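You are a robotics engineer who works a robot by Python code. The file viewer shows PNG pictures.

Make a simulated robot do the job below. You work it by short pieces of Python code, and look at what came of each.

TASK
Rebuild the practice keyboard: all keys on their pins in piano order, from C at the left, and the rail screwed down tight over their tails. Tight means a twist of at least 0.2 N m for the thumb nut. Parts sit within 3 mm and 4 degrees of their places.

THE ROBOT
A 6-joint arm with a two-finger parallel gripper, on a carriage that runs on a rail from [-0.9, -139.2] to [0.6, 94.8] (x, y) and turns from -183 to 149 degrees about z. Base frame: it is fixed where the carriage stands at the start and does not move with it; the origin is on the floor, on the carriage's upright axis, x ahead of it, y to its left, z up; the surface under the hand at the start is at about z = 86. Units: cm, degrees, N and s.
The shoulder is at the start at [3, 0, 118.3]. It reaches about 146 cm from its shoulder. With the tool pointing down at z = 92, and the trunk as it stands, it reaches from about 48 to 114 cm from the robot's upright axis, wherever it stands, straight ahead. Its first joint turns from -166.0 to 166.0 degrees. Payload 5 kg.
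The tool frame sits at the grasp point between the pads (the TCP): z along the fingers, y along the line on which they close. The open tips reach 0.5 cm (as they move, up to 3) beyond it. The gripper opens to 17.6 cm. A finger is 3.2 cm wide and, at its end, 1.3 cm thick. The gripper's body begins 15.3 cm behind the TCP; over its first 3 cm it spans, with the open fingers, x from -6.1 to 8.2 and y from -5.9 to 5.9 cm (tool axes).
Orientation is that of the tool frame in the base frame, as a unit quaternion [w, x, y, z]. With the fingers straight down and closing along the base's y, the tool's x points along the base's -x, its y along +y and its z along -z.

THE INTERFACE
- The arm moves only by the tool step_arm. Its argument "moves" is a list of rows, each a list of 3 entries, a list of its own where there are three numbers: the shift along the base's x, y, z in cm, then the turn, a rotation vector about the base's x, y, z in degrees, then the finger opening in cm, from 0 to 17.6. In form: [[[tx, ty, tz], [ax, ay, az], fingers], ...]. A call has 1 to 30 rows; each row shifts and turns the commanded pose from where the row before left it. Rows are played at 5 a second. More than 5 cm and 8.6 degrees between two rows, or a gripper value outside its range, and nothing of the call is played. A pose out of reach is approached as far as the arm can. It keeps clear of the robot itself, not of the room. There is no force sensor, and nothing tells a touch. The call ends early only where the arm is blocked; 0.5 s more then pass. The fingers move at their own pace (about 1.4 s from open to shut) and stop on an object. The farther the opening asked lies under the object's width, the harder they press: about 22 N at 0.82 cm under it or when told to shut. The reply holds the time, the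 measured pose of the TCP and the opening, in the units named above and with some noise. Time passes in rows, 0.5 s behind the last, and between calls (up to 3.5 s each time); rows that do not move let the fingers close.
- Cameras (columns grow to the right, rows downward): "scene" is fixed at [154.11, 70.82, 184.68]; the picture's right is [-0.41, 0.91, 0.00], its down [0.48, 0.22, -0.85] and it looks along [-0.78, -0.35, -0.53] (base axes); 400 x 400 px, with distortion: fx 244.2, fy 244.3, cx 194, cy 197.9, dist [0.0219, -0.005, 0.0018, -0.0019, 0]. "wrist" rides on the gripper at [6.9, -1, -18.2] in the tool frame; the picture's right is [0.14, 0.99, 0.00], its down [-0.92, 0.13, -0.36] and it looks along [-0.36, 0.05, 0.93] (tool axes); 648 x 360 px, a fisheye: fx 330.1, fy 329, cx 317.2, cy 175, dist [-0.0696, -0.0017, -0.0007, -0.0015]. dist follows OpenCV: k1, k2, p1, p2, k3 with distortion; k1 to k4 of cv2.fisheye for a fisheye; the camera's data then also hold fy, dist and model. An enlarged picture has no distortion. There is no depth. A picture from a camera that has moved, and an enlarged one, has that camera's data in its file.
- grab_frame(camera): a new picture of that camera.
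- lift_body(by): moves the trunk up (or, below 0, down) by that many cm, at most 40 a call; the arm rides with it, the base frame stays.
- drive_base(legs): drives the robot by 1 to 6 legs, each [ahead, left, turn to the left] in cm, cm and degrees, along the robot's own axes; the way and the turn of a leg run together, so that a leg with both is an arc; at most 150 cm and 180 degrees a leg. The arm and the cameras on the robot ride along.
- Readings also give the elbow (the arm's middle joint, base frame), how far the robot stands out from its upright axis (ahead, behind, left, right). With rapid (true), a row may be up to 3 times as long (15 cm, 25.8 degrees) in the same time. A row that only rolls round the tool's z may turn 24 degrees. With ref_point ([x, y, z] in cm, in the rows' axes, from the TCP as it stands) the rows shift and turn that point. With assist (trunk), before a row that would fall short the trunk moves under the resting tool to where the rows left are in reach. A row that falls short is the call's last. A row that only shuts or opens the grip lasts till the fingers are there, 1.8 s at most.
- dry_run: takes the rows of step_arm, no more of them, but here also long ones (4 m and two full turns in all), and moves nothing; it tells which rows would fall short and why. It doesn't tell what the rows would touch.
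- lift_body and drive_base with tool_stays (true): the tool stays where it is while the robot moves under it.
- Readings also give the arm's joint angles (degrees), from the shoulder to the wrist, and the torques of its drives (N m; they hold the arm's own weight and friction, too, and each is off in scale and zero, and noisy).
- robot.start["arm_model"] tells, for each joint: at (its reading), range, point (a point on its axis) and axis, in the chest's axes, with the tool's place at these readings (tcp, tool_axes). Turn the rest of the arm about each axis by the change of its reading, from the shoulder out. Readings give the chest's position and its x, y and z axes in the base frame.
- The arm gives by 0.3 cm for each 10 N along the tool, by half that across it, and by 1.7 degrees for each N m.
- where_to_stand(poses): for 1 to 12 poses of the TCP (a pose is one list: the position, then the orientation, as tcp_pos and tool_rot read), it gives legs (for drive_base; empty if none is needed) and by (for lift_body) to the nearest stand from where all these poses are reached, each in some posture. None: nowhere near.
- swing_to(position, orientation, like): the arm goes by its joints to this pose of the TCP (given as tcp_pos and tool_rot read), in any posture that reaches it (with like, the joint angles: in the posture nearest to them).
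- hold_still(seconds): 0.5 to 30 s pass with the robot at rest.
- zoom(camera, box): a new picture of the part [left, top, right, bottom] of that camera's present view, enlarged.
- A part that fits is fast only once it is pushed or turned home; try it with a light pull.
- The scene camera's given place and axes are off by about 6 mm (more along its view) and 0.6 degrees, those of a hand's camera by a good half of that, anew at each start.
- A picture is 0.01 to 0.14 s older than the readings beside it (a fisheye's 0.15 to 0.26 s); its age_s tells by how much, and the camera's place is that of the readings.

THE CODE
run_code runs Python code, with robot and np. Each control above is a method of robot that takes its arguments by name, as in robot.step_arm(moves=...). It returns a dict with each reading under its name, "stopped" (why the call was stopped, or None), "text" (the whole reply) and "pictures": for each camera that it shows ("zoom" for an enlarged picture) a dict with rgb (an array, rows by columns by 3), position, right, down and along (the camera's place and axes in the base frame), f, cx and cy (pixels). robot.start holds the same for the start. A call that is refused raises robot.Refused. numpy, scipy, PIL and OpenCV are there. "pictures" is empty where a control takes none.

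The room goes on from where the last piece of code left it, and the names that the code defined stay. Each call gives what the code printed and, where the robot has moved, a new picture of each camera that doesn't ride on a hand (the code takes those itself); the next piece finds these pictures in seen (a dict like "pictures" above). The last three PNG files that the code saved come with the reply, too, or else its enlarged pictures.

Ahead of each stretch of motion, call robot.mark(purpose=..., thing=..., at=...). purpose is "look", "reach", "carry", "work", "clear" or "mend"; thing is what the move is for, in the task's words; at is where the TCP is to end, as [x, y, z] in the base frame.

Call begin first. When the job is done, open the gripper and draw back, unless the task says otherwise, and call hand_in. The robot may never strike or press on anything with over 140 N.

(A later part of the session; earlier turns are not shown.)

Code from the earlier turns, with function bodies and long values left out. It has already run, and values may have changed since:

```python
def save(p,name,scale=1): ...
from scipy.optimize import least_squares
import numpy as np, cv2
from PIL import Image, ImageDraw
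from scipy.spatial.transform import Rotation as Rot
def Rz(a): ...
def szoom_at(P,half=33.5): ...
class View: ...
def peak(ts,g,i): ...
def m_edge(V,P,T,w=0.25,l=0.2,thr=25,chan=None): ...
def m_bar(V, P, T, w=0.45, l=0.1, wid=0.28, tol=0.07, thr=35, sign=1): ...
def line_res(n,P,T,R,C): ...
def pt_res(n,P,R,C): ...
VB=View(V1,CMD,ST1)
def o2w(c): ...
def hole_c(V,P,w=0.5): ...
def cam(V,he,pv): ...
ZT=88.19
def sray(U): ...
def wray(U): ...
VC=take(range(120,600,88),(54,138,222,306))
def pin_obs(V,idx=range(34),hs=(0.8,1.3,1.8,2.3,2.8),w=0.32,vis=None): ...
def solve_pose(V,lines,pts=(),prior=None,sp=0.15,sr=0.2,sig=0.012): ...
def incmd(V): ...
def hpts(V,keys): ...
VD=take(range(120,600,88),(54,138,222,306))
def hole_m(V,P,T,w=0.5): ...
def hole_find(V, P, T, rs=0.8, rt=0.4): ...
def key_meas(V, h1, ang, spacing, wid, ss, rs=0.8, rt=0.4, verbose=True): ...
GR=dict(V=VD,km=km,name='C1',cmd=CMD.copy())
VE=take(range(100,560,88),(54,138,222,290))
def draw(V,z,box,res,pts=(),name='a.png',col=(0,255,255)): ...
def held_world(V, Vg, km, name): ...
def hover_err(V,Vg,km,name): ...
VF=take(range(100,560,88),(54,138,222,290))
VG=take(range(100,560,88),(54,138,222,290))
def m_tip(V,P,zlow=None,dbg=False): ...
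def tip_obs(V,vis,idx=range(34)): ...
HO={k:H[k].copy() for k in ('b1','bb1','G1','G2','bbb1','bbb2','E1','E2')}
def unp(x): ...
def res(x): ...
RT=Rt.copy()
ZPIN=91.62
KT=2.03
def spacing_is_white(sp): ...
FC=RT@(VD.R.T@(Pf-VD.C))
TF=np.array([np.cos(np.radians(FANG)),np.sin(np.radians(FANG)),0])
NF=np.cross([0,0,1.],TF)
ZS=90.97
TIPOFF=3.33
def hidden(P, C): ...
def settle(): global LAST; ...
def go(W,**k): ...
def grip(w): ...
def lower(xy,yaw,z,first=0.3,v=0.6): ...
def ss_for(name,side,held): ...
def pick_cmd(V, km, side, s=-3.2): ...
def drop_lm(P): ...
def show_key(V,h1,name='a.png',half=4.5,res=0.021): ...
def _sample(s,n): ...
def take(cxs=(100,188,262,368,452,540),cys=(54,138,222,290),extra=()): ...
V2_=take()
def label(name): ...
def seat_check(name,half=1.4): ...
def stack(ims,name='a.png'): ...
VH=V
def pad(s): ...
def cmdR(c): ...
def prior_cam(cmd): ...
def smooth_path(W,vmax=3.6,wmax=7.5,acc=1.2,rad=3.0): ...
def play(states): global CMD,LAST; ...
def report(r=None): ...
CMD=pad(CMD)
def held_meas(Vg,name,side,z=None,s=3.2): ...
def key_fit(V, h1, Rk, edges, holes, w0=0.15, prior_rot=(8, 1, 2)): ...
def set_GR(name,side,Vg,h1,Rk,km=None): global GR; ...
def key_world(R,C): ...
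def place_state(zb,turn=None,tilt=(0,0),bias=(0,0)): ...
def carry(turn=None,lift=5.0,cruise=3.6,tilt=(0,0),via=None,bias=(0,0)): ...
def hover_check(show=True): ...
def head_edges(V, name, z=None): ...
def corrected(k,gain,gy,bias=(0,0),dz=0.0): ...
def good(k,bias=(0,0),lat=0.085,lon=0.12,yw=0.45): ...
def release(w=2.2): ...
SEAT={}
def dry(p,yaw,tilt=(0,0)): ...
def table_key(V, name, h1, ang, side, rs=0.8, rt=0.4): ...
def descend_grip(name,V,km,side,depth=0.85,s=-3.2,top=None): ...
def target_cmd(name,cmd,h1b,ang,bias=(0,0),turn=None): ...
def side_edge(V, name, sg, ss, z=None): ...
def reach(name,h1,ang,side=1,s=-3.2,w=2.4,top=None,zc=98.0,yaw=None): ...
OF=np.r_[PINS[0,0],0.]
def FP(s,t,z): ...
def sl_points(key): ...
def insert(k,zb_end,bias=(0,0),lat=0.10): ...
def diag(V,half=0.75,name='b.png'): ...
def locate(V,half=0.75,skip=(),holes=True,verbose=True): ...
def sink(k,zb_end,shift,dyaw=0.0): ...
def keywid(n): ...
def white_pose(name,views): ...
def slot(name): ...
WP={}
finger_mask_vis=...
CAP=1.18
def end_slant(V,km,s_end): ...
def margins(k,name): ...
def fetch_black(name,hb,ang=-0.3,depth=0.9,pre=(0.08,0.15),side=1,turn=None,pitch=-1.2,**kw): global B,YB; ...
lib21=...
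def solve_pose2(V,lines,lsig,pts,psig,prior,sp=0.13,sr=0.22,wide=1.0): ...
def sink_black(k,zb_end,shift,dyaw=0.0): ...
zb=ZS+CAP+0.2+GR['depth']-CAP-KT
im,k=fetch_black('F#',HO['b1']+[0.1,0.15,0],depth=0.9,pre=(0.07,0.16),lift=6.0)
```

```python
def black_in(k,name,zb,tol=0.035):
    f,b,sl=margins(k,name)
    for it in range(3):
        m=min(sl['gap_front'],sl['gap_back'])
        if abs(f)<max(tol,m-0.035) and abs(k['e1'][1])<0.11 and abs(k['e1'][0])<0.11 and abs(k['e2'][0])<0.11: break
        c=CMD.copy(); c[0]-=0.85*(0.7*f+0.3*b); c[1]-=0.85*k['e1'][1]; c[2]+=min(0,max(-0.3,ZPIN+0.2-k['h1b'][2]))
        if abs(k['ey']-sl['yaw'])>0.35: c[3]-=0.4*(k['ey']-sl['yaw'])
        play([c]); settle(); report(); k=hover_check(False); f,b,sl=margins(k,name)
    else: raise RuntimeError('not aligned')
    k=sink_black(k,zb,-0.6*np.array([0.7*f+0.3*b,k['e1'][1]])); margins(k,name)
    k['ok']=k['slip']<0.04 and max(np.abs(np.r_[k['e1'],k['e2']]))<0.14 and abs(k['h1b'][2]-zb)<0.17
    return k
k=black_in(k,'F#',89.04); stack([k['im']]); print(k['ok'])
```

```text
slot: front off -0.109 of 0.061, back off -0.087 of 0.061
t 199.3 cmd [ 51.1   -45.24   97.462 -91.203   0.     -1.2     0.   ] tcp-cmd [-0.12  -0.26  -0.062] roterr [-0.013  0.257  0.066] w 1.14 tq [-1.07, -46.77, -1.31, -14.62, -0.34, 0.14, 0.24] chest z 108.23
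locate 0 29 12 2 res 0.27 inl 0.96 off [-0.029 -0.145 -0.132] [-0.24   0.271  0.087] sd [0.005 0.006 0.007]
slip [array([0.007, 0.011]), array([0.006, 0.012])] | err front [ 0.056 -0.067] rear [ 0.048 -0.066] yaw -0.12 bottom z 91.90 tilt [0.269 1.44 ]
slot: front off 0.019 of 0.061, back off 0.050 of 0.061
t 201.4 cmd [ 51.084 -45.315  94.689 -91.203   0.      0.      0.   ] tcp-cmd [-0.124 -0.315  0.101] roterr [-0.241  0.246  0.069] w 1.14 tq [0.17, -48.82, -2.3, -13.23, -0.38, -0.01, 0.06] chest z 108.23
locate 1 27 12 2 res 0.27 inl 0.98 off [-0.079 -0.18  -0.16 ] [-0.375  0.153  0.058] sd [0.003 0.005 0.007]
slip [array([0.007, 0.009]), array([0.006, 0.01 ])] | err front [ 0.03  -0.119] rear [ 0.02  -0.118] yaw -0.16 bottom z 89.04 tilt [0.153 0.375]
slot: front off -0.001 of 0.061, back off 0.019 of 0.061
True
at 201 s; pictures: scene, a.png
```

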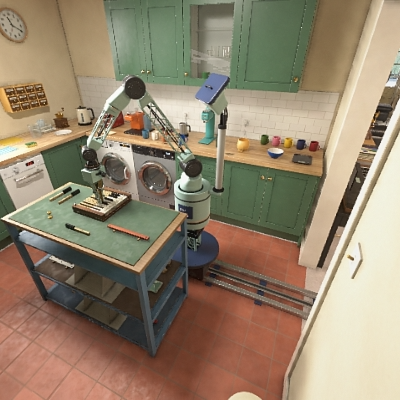

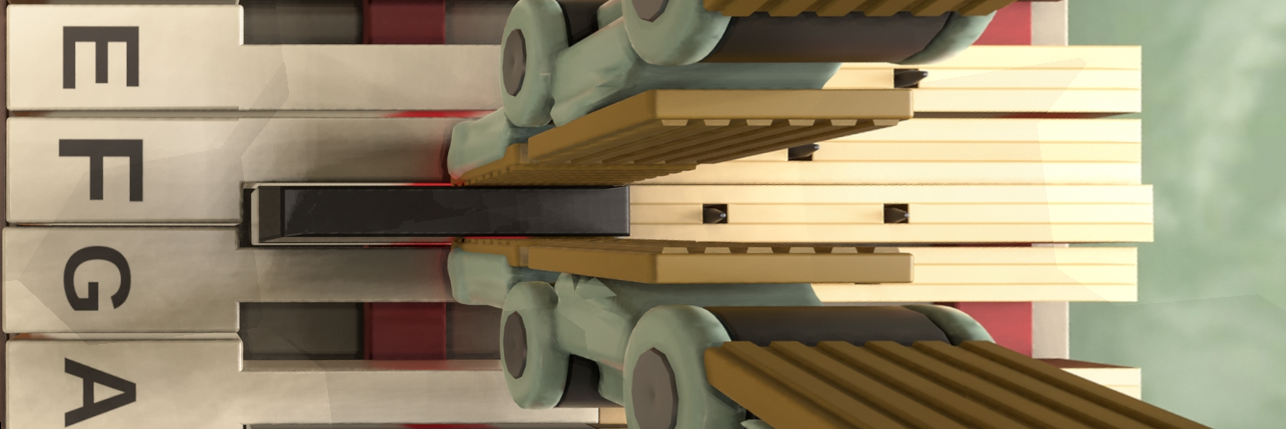

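```python
V,im0=release(2.0)
for n in ('G','A'):
    r=white_pose(n,[(V,1.2)]); print(n,r,WP[n][:2])
im,k=fetch_black('G#',HO['bb1']+[0.1,0.22,0],depth=0.72,pre=(0.10,0.19),lift=6.0); stack([im0,im,k['im']])
zb=ZS+0.2+GR['depth']-KT
k=black_in(k,'G#',zb); stack([im0,im,k['im']]); print(k['ok'])
```

```text
t 202.4 cmd [ 51.084 -45.315  94.689 -91.203   2.      0.      0.   ] tcp-cmd [-0.124 -0.325  0.101] roterr [-0.241  0.246  0.069] w 2.04 tq [-1.32, -46.88, -2.15, -16.24, -0.11, 0.02, -0.02] chest z 108.23
locate 5 27 14 2 res 0.28 inl 1.00 off [-0.102 -0.2   -0.151] [-0.338  0.108  0.079] sd [0.003 0.005 0.006]
G None (np.float64(0.05924148825334904), np.float64(-0.0037263480030899935))
A (np.float64(-0.08761517268091418), np.float64(-0.02043354779538752), 16, np.float64(0.4375), np.float64(-8.0), np.float64(-1.6999999999999984)) (np.float64(0.030212275418019657), np.float64(0.0010037618599097894))
t 206.3 cmd [ 46.431 -76.935  94.35   -0.59    2.2     0.      0.   ] tcp-cmd [-0.191 -0.275  0.05 ] roterr [ 0.228 -0.23  -0.212] w 2.26 tq [-0.11, -65.48, -2.98, -18.5, -0.49, -0.04, 0.43] chest z 108.23
camera z corr 0.090
key h1 [ 50.495 -76.929  88.19 ] ang -0.07 wid 1.211 sp 3.806 ends [-9.608  9.2  ] n 40 inl 1.00
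pick corr [0.075 0.016] 0.23455919185894913 z 91.88471971814144
t 208.9 cmd [ 46.506 -76.918  91.885  -0.355   0.      0.      0.   ] tcp-cmd [-0.136 -0.362 -0.095] roterr [ 0.228 -0.23   0.012] w 1.12 tq [-0.86, -66.05, -0.62, -17.89, -0.16, -0.06, 0.01] chest z 108.23
camera z corr -0.089
key h1 [ 50.494 -76.935  88.19 ] ang -0.31 wid 1.212 sp 3.797 ends [-9.607  9.2  ] n 40 inl 0.93
depth 0.81 lateral in hand 0.011 along 4.00
roll -0.015022667024087446
t 212.9 cmd [ 48.493 -45.206  97.911 -91.103   0.     -1.2     0.   ] tcp-cmd [-0.183 -0.274 -0.161] roterr [-0.096  0.012 -0.031] w 1.12 tq [-1.24, -44.83, -2.97, -13.41, -0.41, 0.07, -0.03] chest z 108.23
locate 1 28 14 1 res 0.41 inl 0.98 off [-0.137 -0.116 -0.308] [-0.314  0.043 -0.186] sd [0.006 0.006 0.007]
slip [array([0.005, 0.008]), array([0.004, 0.008])] | err front [-0.05  -0.057] rear [-0.068 -0.055] yaw -0.26 bottom z 92.03 tilt [0.047 1.514]
slot: front off -0.061 of 0.128, back off -0.122 of 0.083
slot: front off -0.061 of 0.128, back off -0.122 of 0.083
t 214.0 cmd [ 48.56  -45.158  97.706 -91.103   0.     -1.2     0.   ] tcp-cmd [-0.24  -0.302  0.014] roterr [-0.178 -0.068 -0.03 ] w 1.12 tq [-0.56, -44.17, 0.03, -12.87, -0.37, 0.04, 0.29] chest z 108.23
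locate 0 28 13 2 res 0.37 inl 0.98 off [-0.139 -0.14  -0.241] [-0.281 -0.009 -0.154] sd [0.005 0.006 0.007]
slip [array([0.005, 0.008]), array([0.004, 0.008])] | err front [ 0.043 -0.018] rear [ 0.028 -0.017] yaw -0.23 bottom z 91.88 tilt [-0.005  1.481]
slot: front off 0.027 of 0.128, back off -0.024 of 0.083
t 215.9 cmd [ 48.553 -45.266  95.859 -91.104   0.      0.      0.   ] tcp-cmd [-0.153 -0.344  0.021] roterr [ 0.     0.    -0.193] w 1.12 tq [-1.38, -43.78, -2.36, -13.48, -0.12, 0.0, -0.05] chest z 108.23
locate 0 28 13 2 res 0.34 inl 1.00 off [-0.08  -0.214 -0.168] [-0.178  0.084 -0.176] sd [0.004 0.005 0.006]
slip [array([0.005, 0.006]), array([0.004, 0.004])] | err front [ 0.054 -0.04 ] rear [ 0.037 -0.04 ] yaw -0.25 bottom z 90.00 tilt [0.084 0.178]
slot: front off 0.041 of 0.128, back off -0.016 of 0.083
True
at 216 s; pictures: scene, a.png
```

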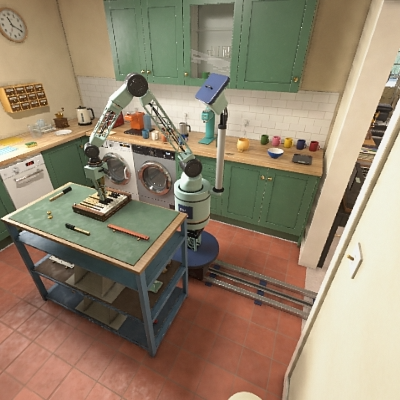

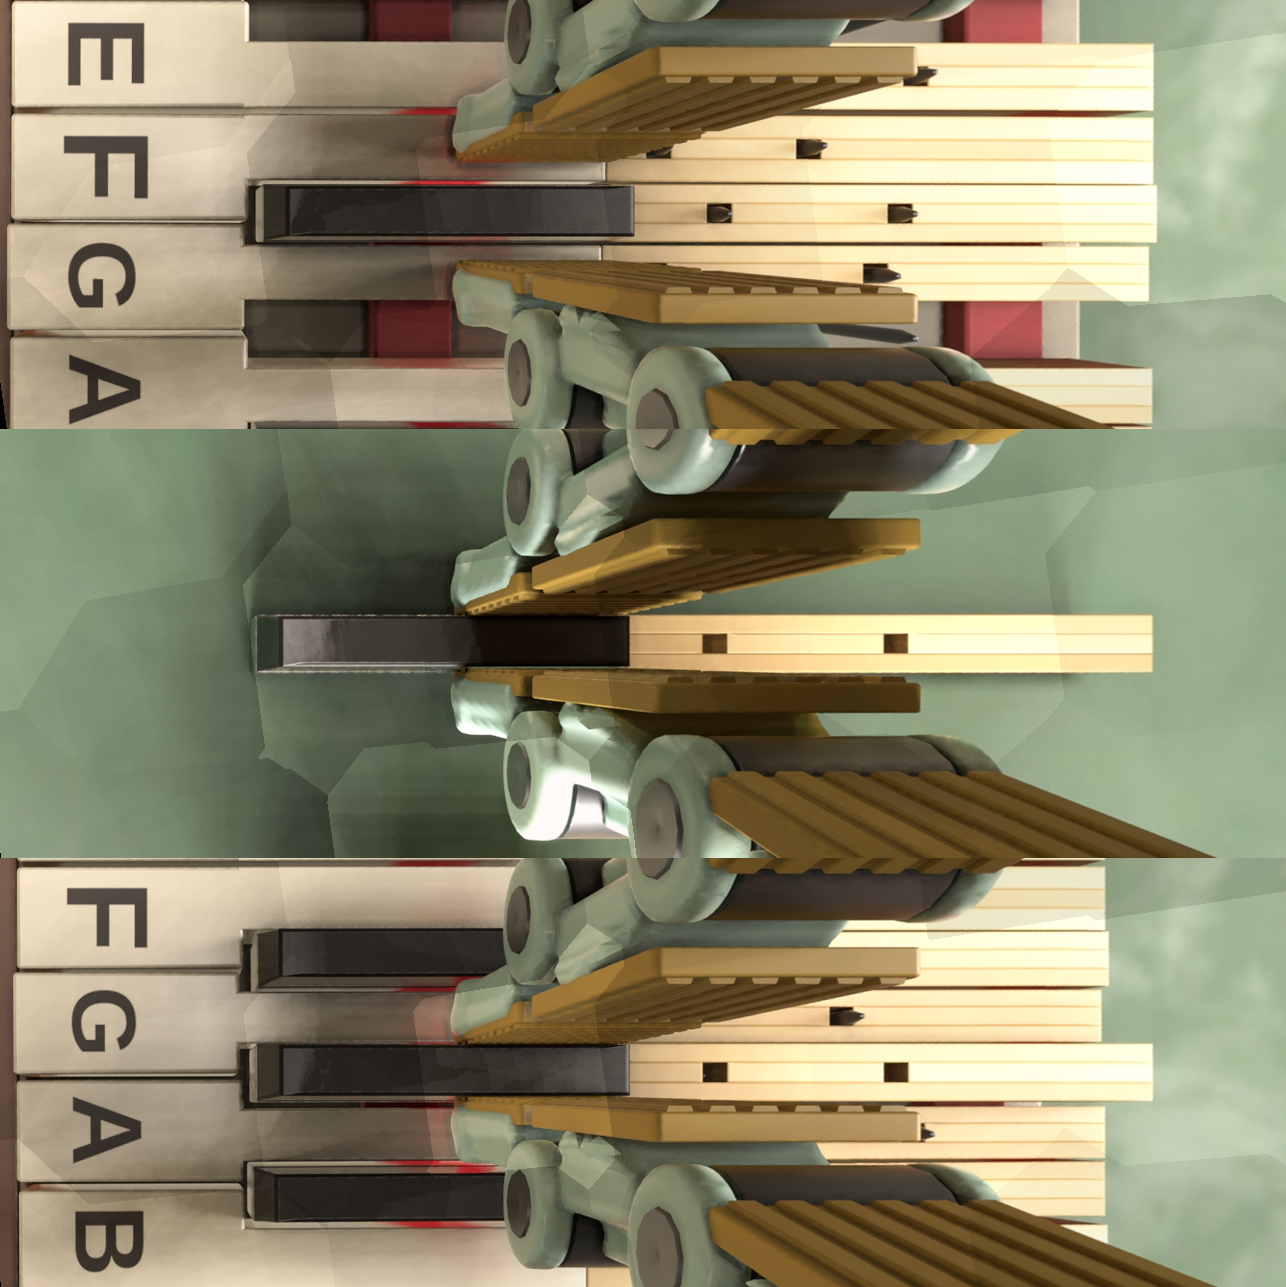

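```python
V,im0=release(2.0); stack([im0])
CMD[2]-=0.1
im,k=fetch_black('C#1',HO['bbb1']+[0.14,0.24,0],depth=0.88,pre=(0.12,0.19),lift=6.0); stack([im0,im,k['im']])
k=black_in(k,'C#1',89.04); stack([im0,im,k['im']]); print(k['ok'])
```

```text
t 217.1 cmd [ 48.553 -45.266  95.859 -91.104   2.      0.      0.   ] tcp-cmd [-0.153 -0.344  0.021] roterr [ 0.     0.    -0.193] w 1.98 tq [-0.17, -44.89, -1.21, -13.0, -0.37, 0.04, -0.03] chest z 108.23
locate 0 27 12 2 res 0.34 inl 0.98 off [-0.073 -0.22  -0.16 ] [-0.161  0.103 -0.174] sd [0.004 0.005 0.006]
t 221.1 cmd [ 46.423 -85.703  94.35   -0.59    2.2     0.      0.   ] tcp-cmd [-0.223 -0.247 -0.06 ] roterr [ 0.115 -0.001  0.132] w 2.19 tq [-0.07, -70.96, -1.4, -19.26, -0.32, 0.11, -0.21] chest z 108.23
camera z corr -0.056
key h1 [ 50.414 -85.724  88.19 ] ang -0.28 wid 1.206 sp 3.804 ends [-9.578  9.2  ] n 40 inl 1.00
pick corr [0.001 0.005] 0.017044611307909463 z 91.8713481531196
t 223.4 cmd [ 46.424 -85.699  91.871  -0.573   0.      0.      0.   ] tcp-cmd [-0.224 -0.401  0.019] roterr [ 0.115 -0.001  0.115] w 1.13 tq [-1.37, -70.27, -3.49, -19.0, -0.27, -0.05, 0.03] chest z 108.23
camera z corr 0.022
key h1 [ 50.44  -85.747  88.19 ] ang -0.43 wid 1.242 sp 3.795 ends [-9.579  9.2  ] n 40 inl 0.86
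depth 0.86 lateral in hand -0.013 along 4.03
roll -1.452596485538757
t 227.7 cmd [ 58.098 -45.338  97.862 -91.251   0.     -1.2     0.   ] tcp-cmd [-0.158 -0.292  0.058] roterr [ 0.146 -0.068  0.117] w 1.13 tq [-0.23, -51.0, -1.74, -15.25, -0.32, 0.08, 0.19] chest z 108.23
locate 0 8 16 2 res 0.31 inl 1.00 off [-0.156 -0.184 -0.102] [-0.085 -0.001 -0.031] sd [0.005 0.012 0.015]
slip [array([0.006, 0.002]), array([ 0.005, -0.004])] | err front [-0.032 -0.029] rear [-0.041 -0.028] yaw -0.15 bottom z 92.19 tilt [-0.     1.284]
slot: front off -0.036 of 0.056, back off -0.046 of 0.051
slot: front off -0.036 of 0.056, back off -0.046 of 0.051
t 228.6 cmd [ 58.131 -45.313  97.562 -91.251   0.     -1.2     0.   ] tcp-cmd [-0.071 -0.167  0.008] roterr [ 0.146 -0.068  0.117] w 1.13 tq [-0.16, -49.77, -2.87, -15.93, -0.32, -0.01, 0.24] chest z 108.23
locate 0 8 16 2 res 0.28 inl 0.98 off [-0.178 -0.215 -0.108] [-0.087  0.019  0.008] sd [0.005 0.011 0.015]
slip [array([0.006, 0.   ]), array([ 0.005, -0.006])] | err front [-0.02  -0.036] rear [-0.027 -0.035] yaw -0.12 bottom z 91.88 tilt [0.018 1.287]
slot: front off -0.032 of 0.056, back off -0.029 of 0.051
t 230.7 cmd [ 58.15  -45.41   94.808 -91.251   0.      0.      0.   ] tcp-cmd [-0.04  -0.32  -0.008] roterr [-0.408 -0.239  0.117] w 1.13 tq [-1.22, -51.92, -1.91, -14.58, -0.17, 0.27, -0.07] chest z 108.23
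locate 1 9 12 2 res 0.18 inl 1.00 off [-0.22  -0.163 -0.18 ] [-0.351 -0.087  0.003] sd [0.005 0.009 0.013]
slip [array([0.006, 0.   ]), array([ 0.014, -0.006])] | err front [-0.002 -0.072] rear [-0.01  -0.072] yaw -0.12 bottom z 89.02 tilt [-0.087  0.351]
slot: front off -0.012 of 0.056, back off -0.012 of 0.051
True
at 231 s; pictures: scene, a.png
```

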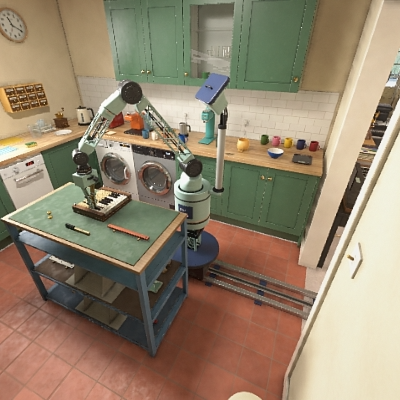

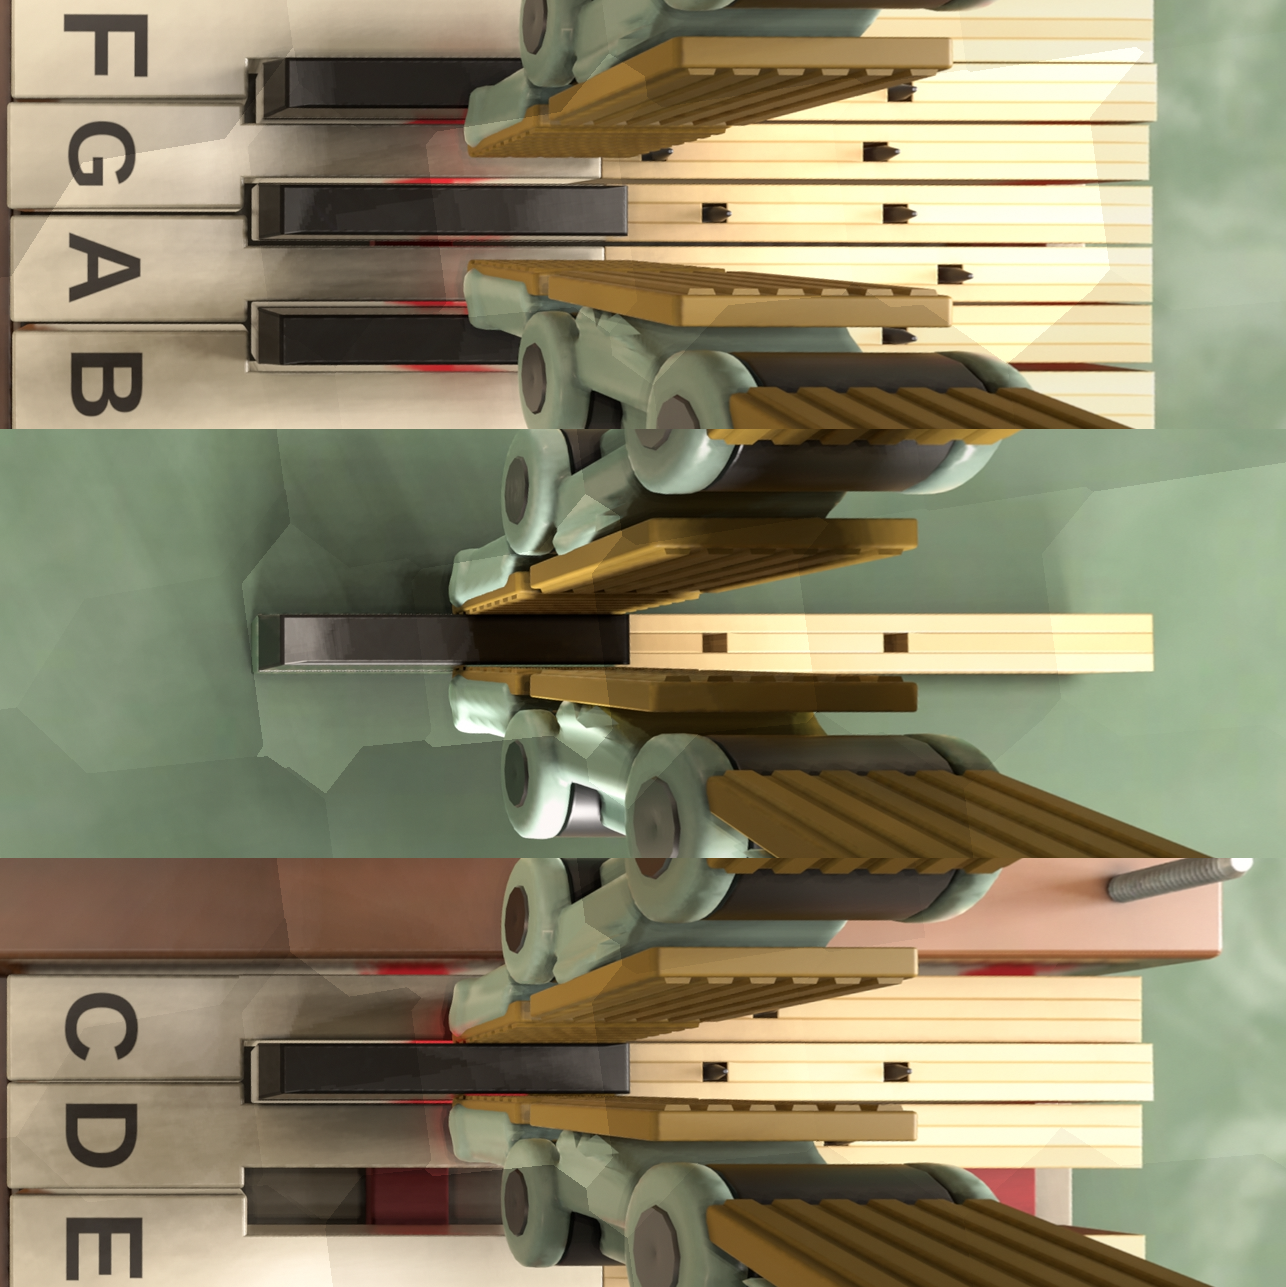

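```python
V,im0=release(1.65)
hb=HO['fb1']+[0.12,0.12,0]
robot.mark(purpose='reach',thing='black key D#',at=[76.2,-45.75,91.9])
c=CMD.copy()
go([[c[0],c[1],98.6,c[3],1.65],[63,-45.5,99.3,-91,1.65],[74.8,-45.72,97.8,-90.6,2.2],[hb[0]-0.02,hb[1]-4.0,ZT+CAP+TIPOFF+1.65,-90.55,2.2]],vmax=4,acc=1.4,rad=2.2)
V=take(cxs=(262,368))
km=table_key(V,'D#1',hb,89.7,-1)
stack([im0,show_key(V,(km['h1'],km['T']),None)])
```

```text
t 232.0 cmd [ 58.15  -45.41   94.808 -91.251   1.65    0.      0.   ] tcp-cmd [-0.04  -0.31  -0.008] roterr [-0.408 -0.239  0.117] w 1.6 tq [0.28, -49.5, -0.97, -14.02, -0.1, 0.02, -0.17] chest z 108.23
locate 0 7 13 2 res 0.27 inl 1.00 off [-0.218 -0.161 -0.188] [-0.344 -0.064  0.   ] sd [0.005 0.009 0.013]
t 234.8 cmd [ 76.235 -45.737  94.35  -90.55    2.2     0.      0.   ] tcp-cmd [-0.305 -0.293  0.19 ] roterr [ 0.081  0.081 -0.098] w 2.21 tq [-0.72, -62.21, -2.15, -19.78, -0.3, 0.03, -0.05] chest z 108.23
camera z corr -0.157
key h1 [ 76.443 -41.621  88.19 ] ang 89.90 wid 1.194 sp 3.791 ends [-9.675    nan] n 38 inl 1.00
at 235 s; pictures: scene, a.png
```

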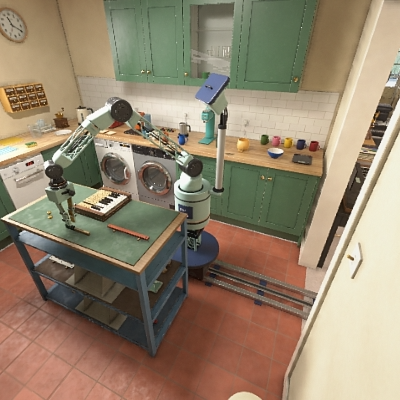

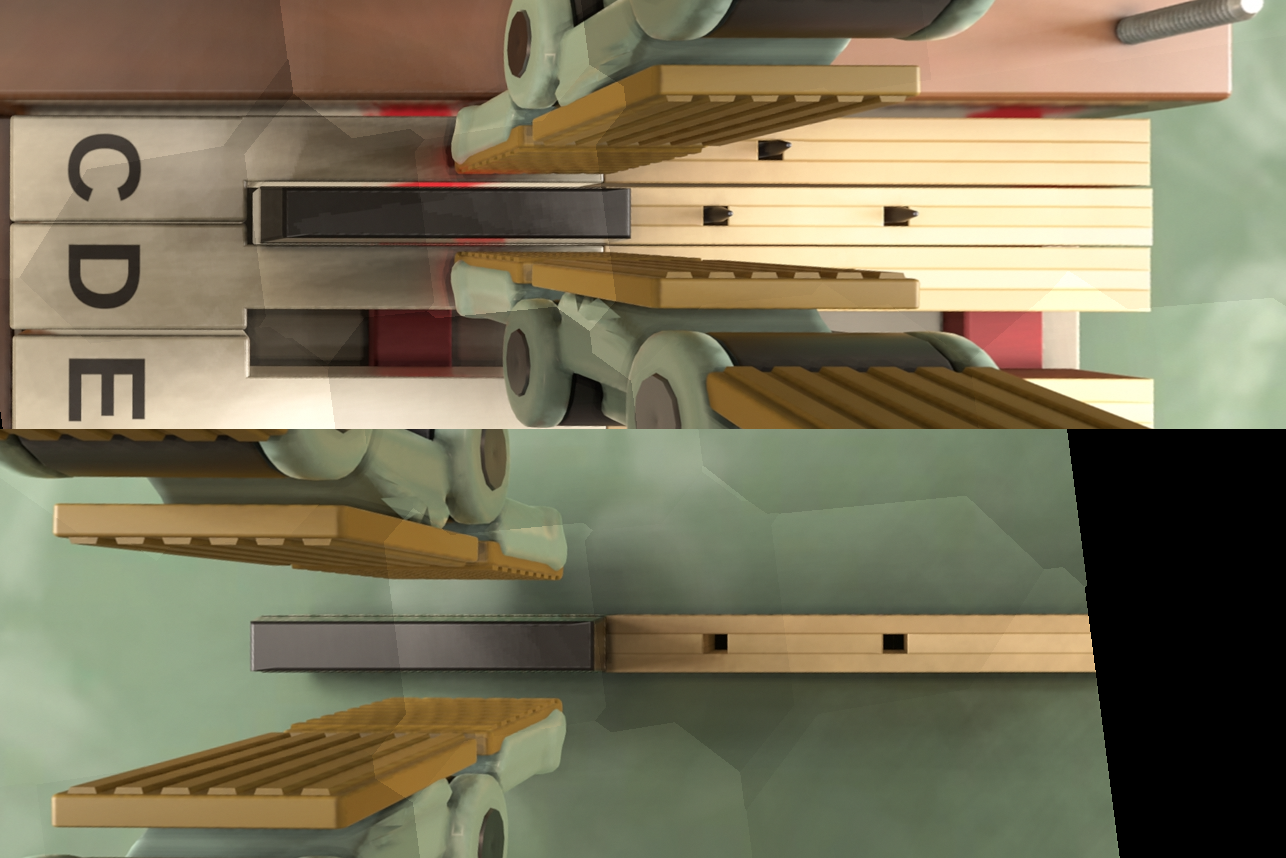

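```python
V=take(); locate(V,1.3)
km=key_meas(V,HO['fb1'],89.7,3.795,1.205,ss_for('D#1',-1,0))
xy,yaw=pick_cmd(V,km,-1,-4.0); z=CMD[2]+(ZT+CAP-0.76+21.4)-V.C[2]; print(xy-CMD[:2],yaw-CMD[3],z)
assert np.linalg.norm(xy-CMD[:2])<0.5 and abs(z-91.94)<0.3
drop_lm(km['h1']); e=[xy[0],xy[1],z,yaw,CMD[4]]
play(list(smooth_path([CMD,[xy[0],xy[1],CMD[2]-0.9,yaw,CMD[4]],e],vmax=1.2,acc=0.6,rad=0.5))+[e])
grip(0.0)
Vg=take(); locate(Vg,0.75)
kg=key_meas(Vg,km['h1'],km['ang'],3.795,1.205,ss_for('D#1',-1,1),rs=0.5,rt=0.3)
T=kg['T']; set_GR('D#1',-1,Vg,kg['h1'],np.c_[T,np.cross([0,0,1.],T),[0,0,1.]],kg); GR['depth']=21.4-(Vg.C[2]-ZT-CAP)
fc=Vg.C+Vg.R@RT.T@FC; print('depth',GR['depth'],'lateral',np.cross(T,kg['h1']-fc)[2],'along',(kg['h1']-fc)@T)
show_key(Vg,(kg['h1'],T));
```

```text
locate 0 24 6 0 res 0.67 inl 0.92 off [-0.207 -0.114 -0.002] [-0.21   0.01  -0.203] sd [0.034 0.035 0.069]
key h1 [ 76.228 -41.846  88.19 ] ang 89.70 wid 1.202 sp 3.816 ends [-9.76   nan] n 38 inl 1.00
[0.213 0.073] 0.1638800934857727 91.93717259160582
t 237.2 cmd [ 76.449 -45.664  91.937 -90.386   0.      0.      0.   ] tcp-cmd [-0.159 -0.266 -0.007] roterr [ 0.081 -0.081  0.143] w 1.11 tq [-0.56, -62.98, -1.26, -18.13, -0.38, 0.08, 0.29] chest z 108.23
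locate 0 24 3 0 res 0.74 inl 1.00 off [-0.159 -0.203  0.029] [-0.077 -0.054  0.021] sd [0.048 0.042 0.079]
key h1 [ 76.335 -41.841  88.19 ] ang 89.53 wid 1.213 sp 3.813 ends [-9.893    nan] n 38 inl 1.00
depth 0.7294115454368324 lateral 0.0041475861859975 along 4.042985815623897
at 237 s; pictures: scene, a.png
```

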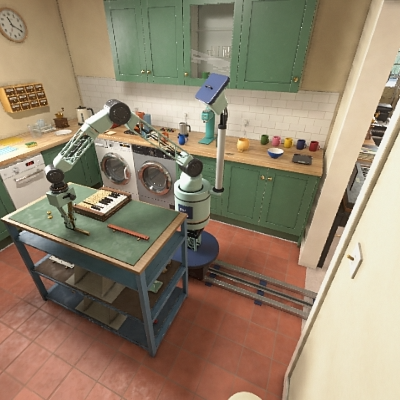

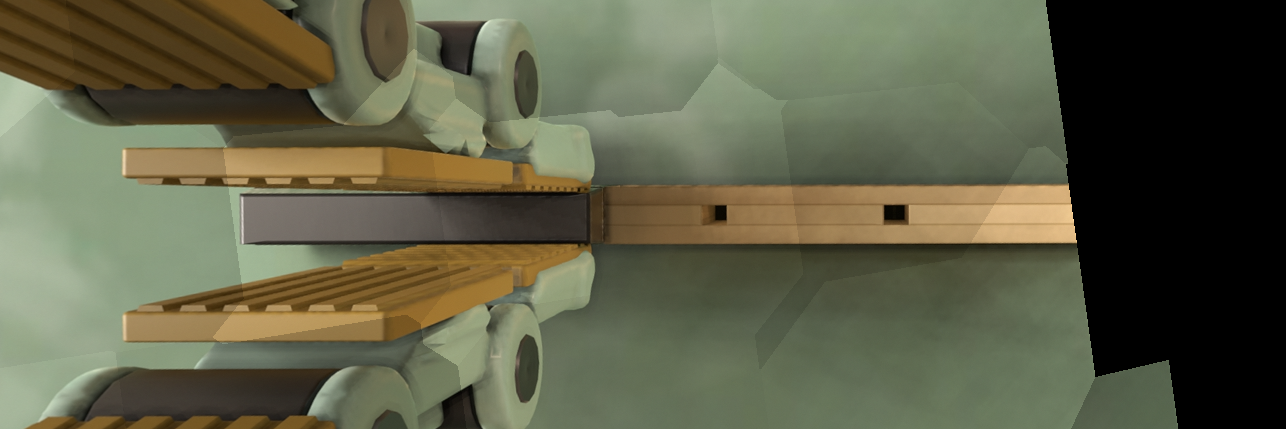

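```python
sl=slot('D#1'); YB=sl['yaw']; B=np.array([sl['mid']-0.01,0])
carry(turn=+1,bias=B+[0.15,0.12],tilt=(-1.2,0),lift=5.5)
k=hover_check(); margins(k,'D#1'); stack([k['im']]); diag(k['V'])
```

```text
t 243.4 cmd [ 55.373 -45.316  97.994  89.057   0.     -1.2     0.   ] tcp-cmd [-0.303 -0.324  0.126] roterr [-0.016 -0.073 -0.191] w 1.05 tq [1.37, -47.6, -1.48, -14.59, -0.35, 0.0, 0.16] chest z 108.23
locate 0 7 10 0 res 0.29 inl 1.00 off [-0.188 -0.255 -0.051] [ 0.041  0.196 -0.084] sd [0.013 0.017 0.024]
slip [array([-0.004,  0.005]), array([-0.002,  0.011])] | err front [-0.079 -0.117] rear [-0.091 -0.116] yaw -0.15 bottom z 92.22 tilt [0.144 1.237]
slot: front off -0.113 of 0.115, back off -0.139 of 0.101
ff_back []
fb_back []
L_out [-0.01 -0.01 -0.01 -0.02 -0.01 -0.01 -0.   -0.    0.   -0.12  0.01  0.01  0.01  0.01  0.01]
[('C2', 0, array([0.002, 0.005])), ('C2', 1, array([-0.   ,  0.003])), ('C#2', 0, array([0.002, 0.001])), ('C#2', 1, array([-0.001, -0.003])), ('D2', 0, array([ 0.008, -0.   ])), ('D2', 1, array([-0.002,  0.004])), ('D#2', 0, array([0., 0.])), ('D#2', 1, array([-0.005, -0.008])), ('E2', 0, array([0.01 , 0.003])), ('E2', 1, array([ 0.004, -0.006]))]
at 243 s; pictures: scene, a.png, b.png
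```

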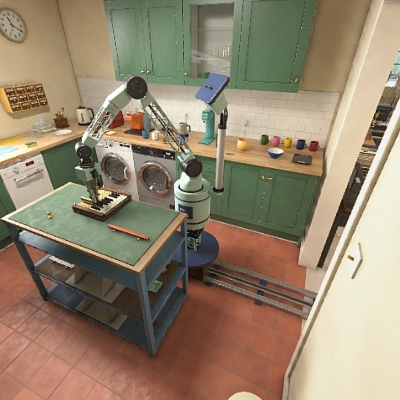

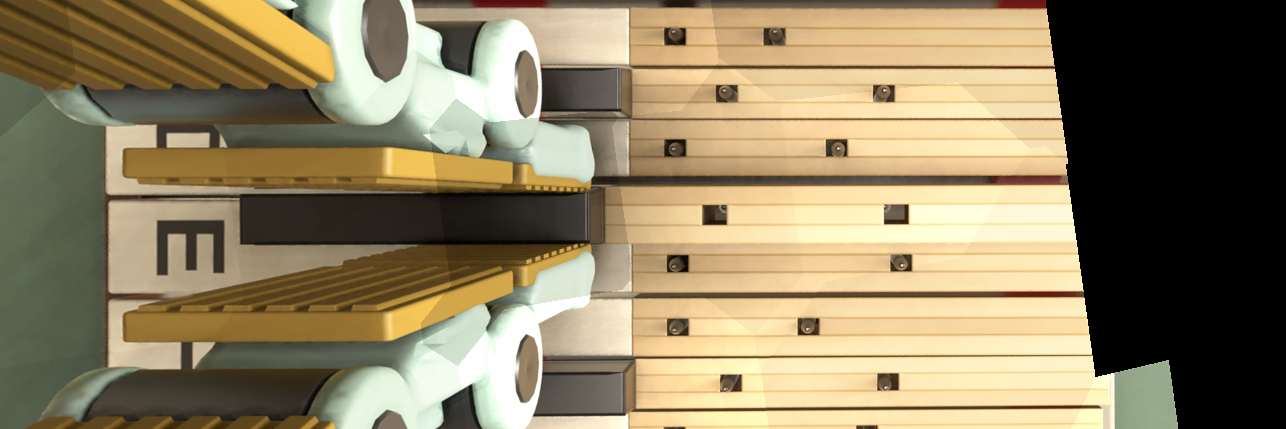

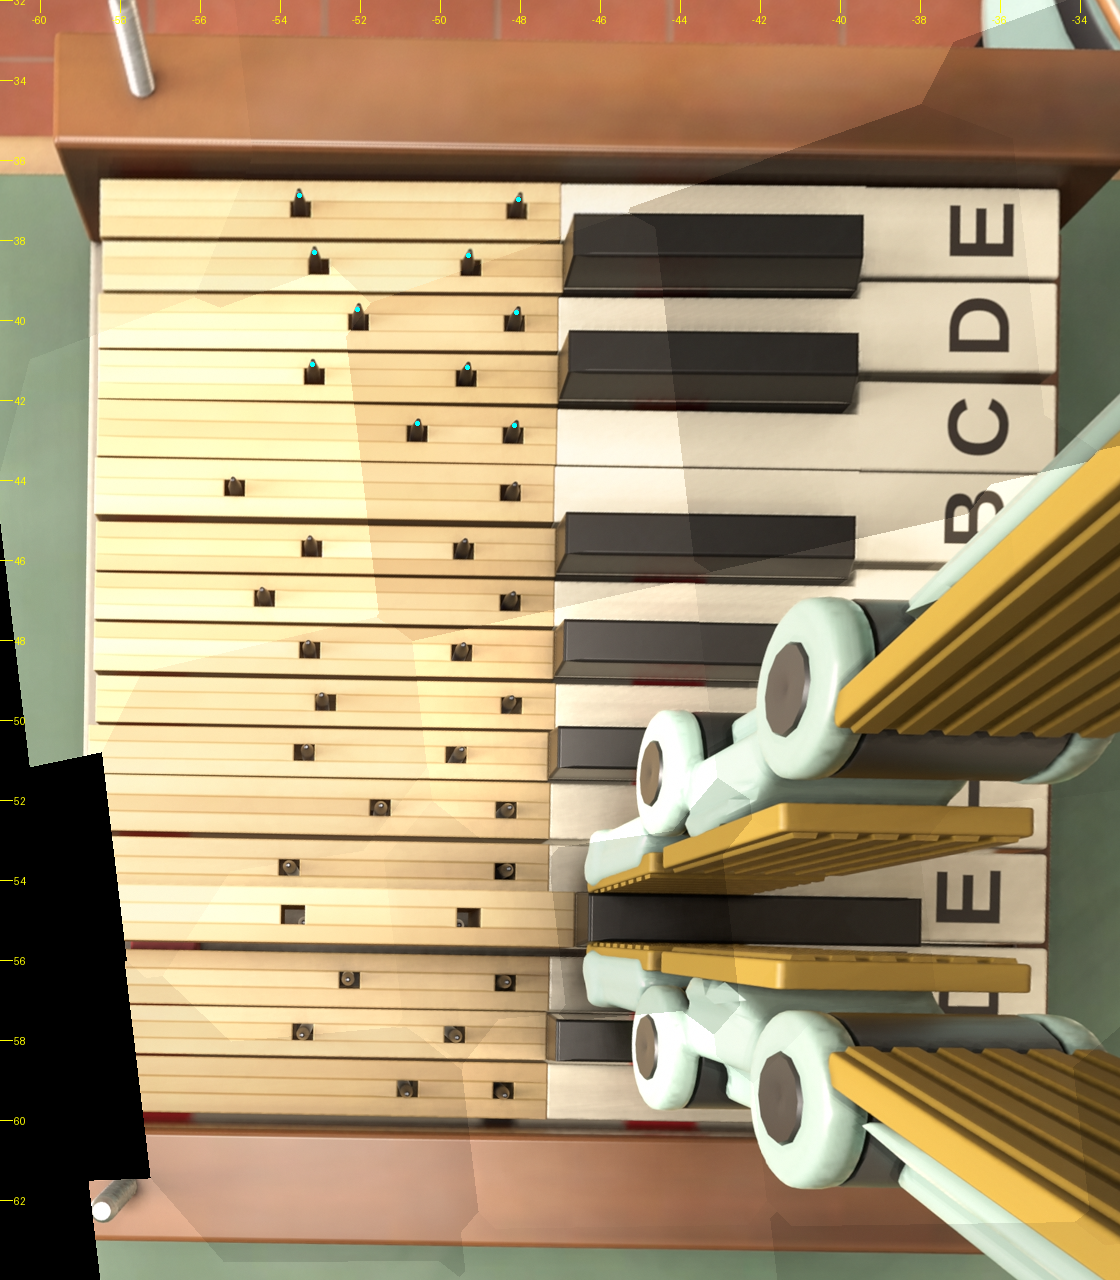

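```python
zb=ZS+0.2+GR['depth']-KT
k=black_in(k,'D#1',zb); stack([k['im']]); print(k['ok'])
assert k['ok']
V,im=release(2.0); stack([k['im'],im]); VK=V
draw(V,ZS,(32,64,-61,-33),0.025,[],'b.png')
```

```text
slot: front off -0.113 of 0.115, back off -0.139 of 0.101
t 244.5 cmd [ 55.476 -45.216  97.694  89.057   0.     -1.2     0.   ] tcp-cmd [-0.196 -0.254  0.106] roterr [-0.016 -0.073 -0.191] w 1.05 tq [0.65, -48.07, -1.25, -15.28, -0.32, -0.3, -0.06] chest z 108.23
locate 3 7 10 0 res 0.37 inl 1.00 off [-0.224 -0.278 -0.065] [ 0.002  0.175 -0.053] sd [0.009 0.016 0.026]
slip [array([-0.004,  0.005]), array([-0.001,  0.012])] | err front [-0.004 -0.056] rear [-0.014 -0.055] yaw -0.11 bottom z 91.91 tilt [0.123 1.275]
slot: front off -0.044 of 0.115, back off -0.060 of 0.101
t 246.4 cmd [ 55.505 -45.303  95.743  89.057   0.      0.      0.   ] tcp-cmd [-0.245 -0.307 -0.013] roterr [ 0.244  0.079 -0.353] w 1.05 tq [-0.29, -49.01, -0.84, -15.62, -0.18, -0.22, -0.01] chest z 108.23
locate 1 8 12 0 res 0.46 inl 0.97 off [-0.233 -0.385 -0.091] [ 0.195  0.153 -0.187] sd [0.009 0.013 0.023]
slip [array([-0.002,  0.003]), array([-0.   ,  0.007])] | err front [ 0.032 -0.048] rear [ 0.013 -0.048] yaw -0.25 bottom z 89.85 tilt [ 0.099 -0.117]
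slot: front off 0.016 of 0.115, back off -0.045 of 0.101
True
t 247.4 cmd [ 55.505 -45.303  95.743  89.057   2.      0.      0.   ] tcp-cmd [-0.245 -0.307 -0.013] roterr [ 0.244  0.079 -0.353] w 2.01 tq [0.54, -48.71, -0.83, -16.03, -0.41, 0.0, 0.25] chest z 108.23
locate 0 7 12 0 res 0.58 inl 0.97 off [-0.196 -0.367 -0.096] [ 0.132  0.231 -0.209] sd [0.011 0.014 0.024]
at 247 s; pictures: scene, a.png, b.png
```

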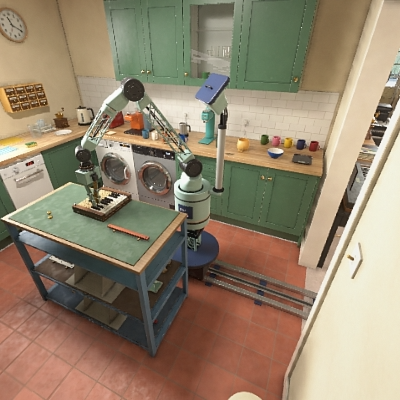

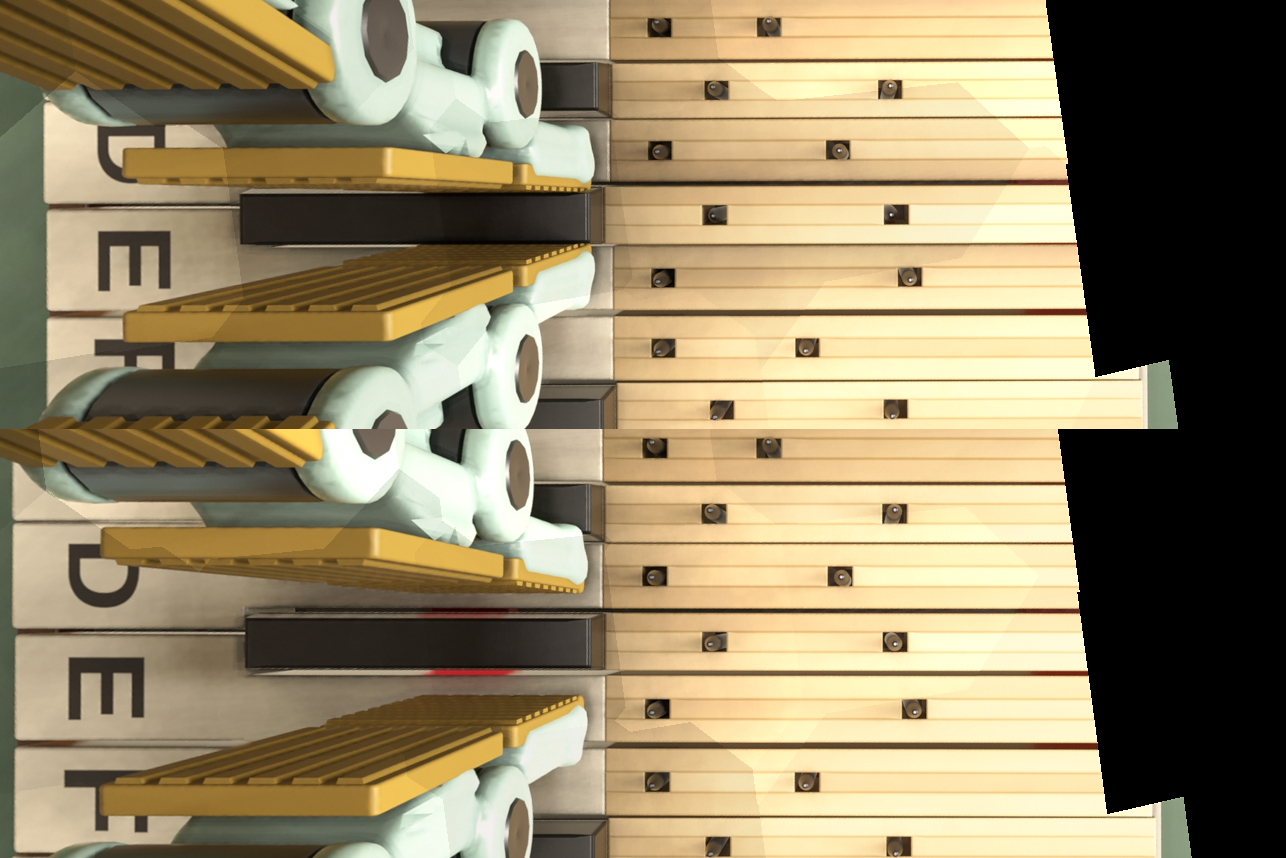

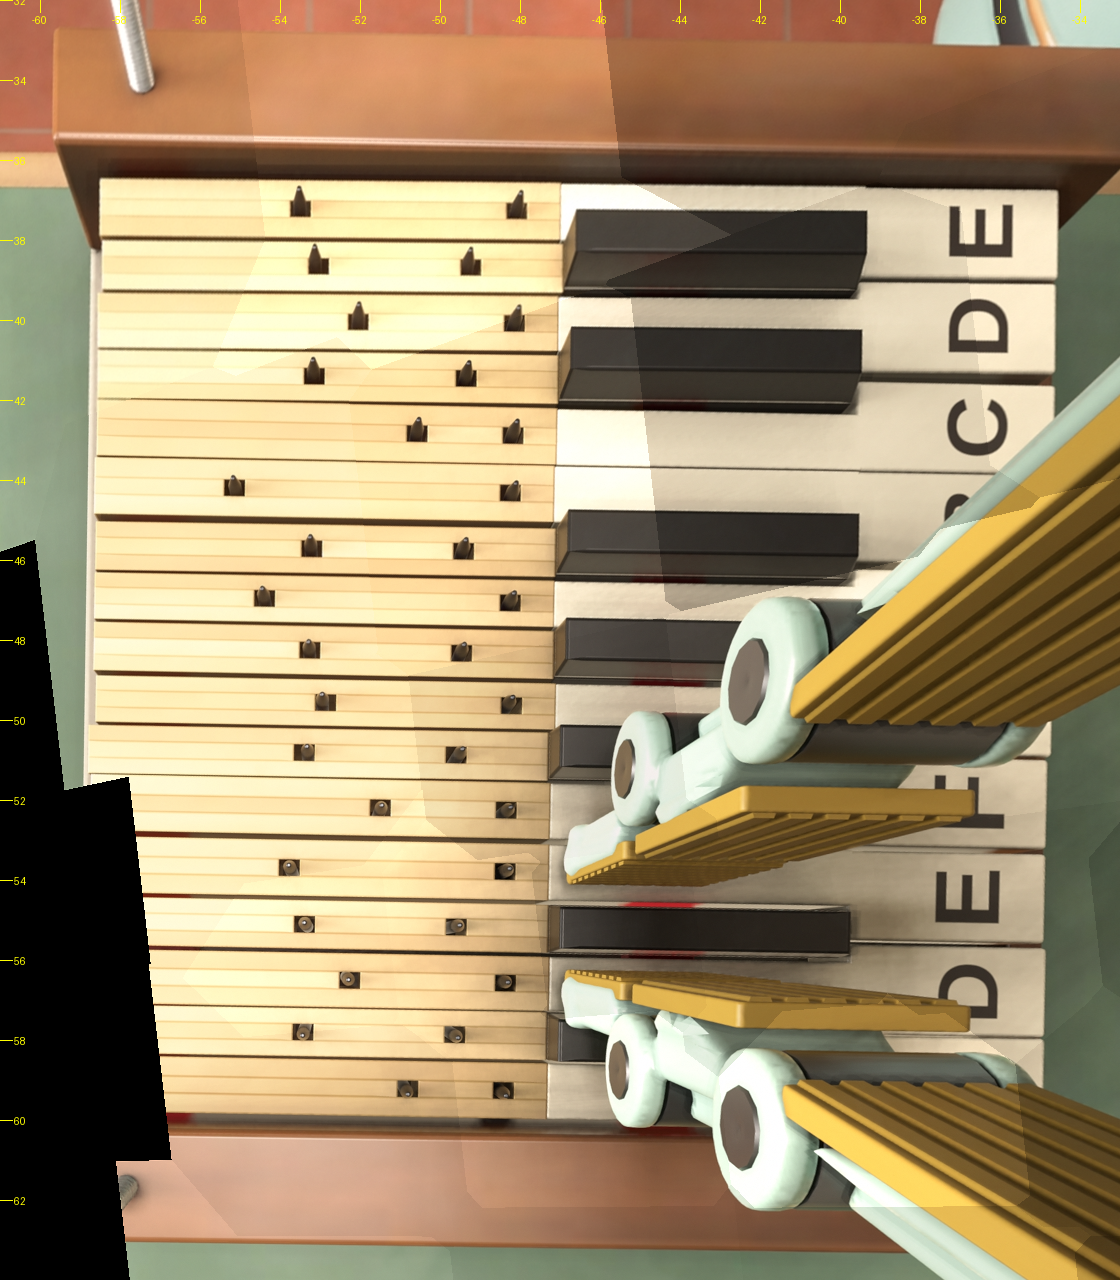

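```python
def stud_obs(V,p,hs=(92.6,93.0,93.4,93.7),r=0.3):
    o=[]
    for z in hs:
        P=np.r_[p,z]; d=P-V.C; N=np.cross([0,0,1.],d); N/=np.linalg.norm(N)
        if d@V.R[:,2]<5 or np.hypot(d[0],d[1])<7: continue
        a=m_edge(V,P+N*r,[0,0,1],w=0.13,l=0.2,thr=14); b=m_edge(V,P-N*r,[0,0,1],w=0.13,l=0.2,thr=14)
        if a is None or b is None: continue
        ta=line_res(a[None],P[None],np.array([[0,0,1.]]),V.R,V.C)[0]; tb=line_res(b[None],P[None],np.array([[0,0,1.]]),V.R,V.C)[0]
        o.append(((a+b)/2,abs(ta-tb)))
    return o
VL=[VB,VC,VD,VE,VF,VG,V2_,VH,VK,k['V']]+[SEAT[n] for n in('E1','F','G','A','C2','D2','E2','A#','C#2','D#2','F#','G#','C#1')]
STUD=[]
for p0 in ([61.40,-57.72],[34.85,-57.27]):
    p=np.array(p0)
    for it in range(3):
        O=[(V,o) for V in VL if finger_mask_vis(V,1.2)(np.r_[p,93]) or V in(VE,VF,VG) for o in stud_obs(V,p)]
        O=[o for o in O if abs(o[1][1]-0.6)<0.06]
        f=lambda x:np.array([line_res(o[0][None],np.r_[x,93][None],np.array([[0,0,1.]]),V.R,V.C)[0] for V,o in O])/0.015
        s=least_squares(f,p,loss='soft_l1'); p=s.x
    print(p,len(O),np.median([o[1][1] for o in O]),np.median(np.abs(s.fun))*0.015,np.sqrt(np.diag(np.linalg.inv(s.jac.T@s.jac))),'s,t',(np.r_[p,0]-OF)@TF,(np.r_[p,0]-OF)@NF); STUD.append(p)
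STUD=np.array(STUD); print(np.linalg.norm(STUD[0]-STUD[1]),np.degrees(np.arctan2(*(STUD[0]-STUD[1])[::-1])))
save(szoom_at([66,-12,88],26),'s.png',2.5)
a=SEAT['E2'].ortho(94.2,32.8,36.8,-59.3,-55.3,0.008); b=VG.ortho(94.2,59.4,63.4,-59.7,-55.7,0.008); Image.fromarray(np.hstack([a,b])).save('b.png')
```

```text
[ 61.433 -57.732] 37 0.5872208388883742 0.0008430405131605312 [0.005 0.007] s,t 9.212320310708948 2.298379053838459
[ 34.855 -57.277] 50 0.5864789315991485 0.011308520262651278 [0.007 0.007] s,t 9.211486140851902 -24.283000991152377
26.581380058079684 -0.9820959433869867
at 247 s; pictures: s.png, b.png
```

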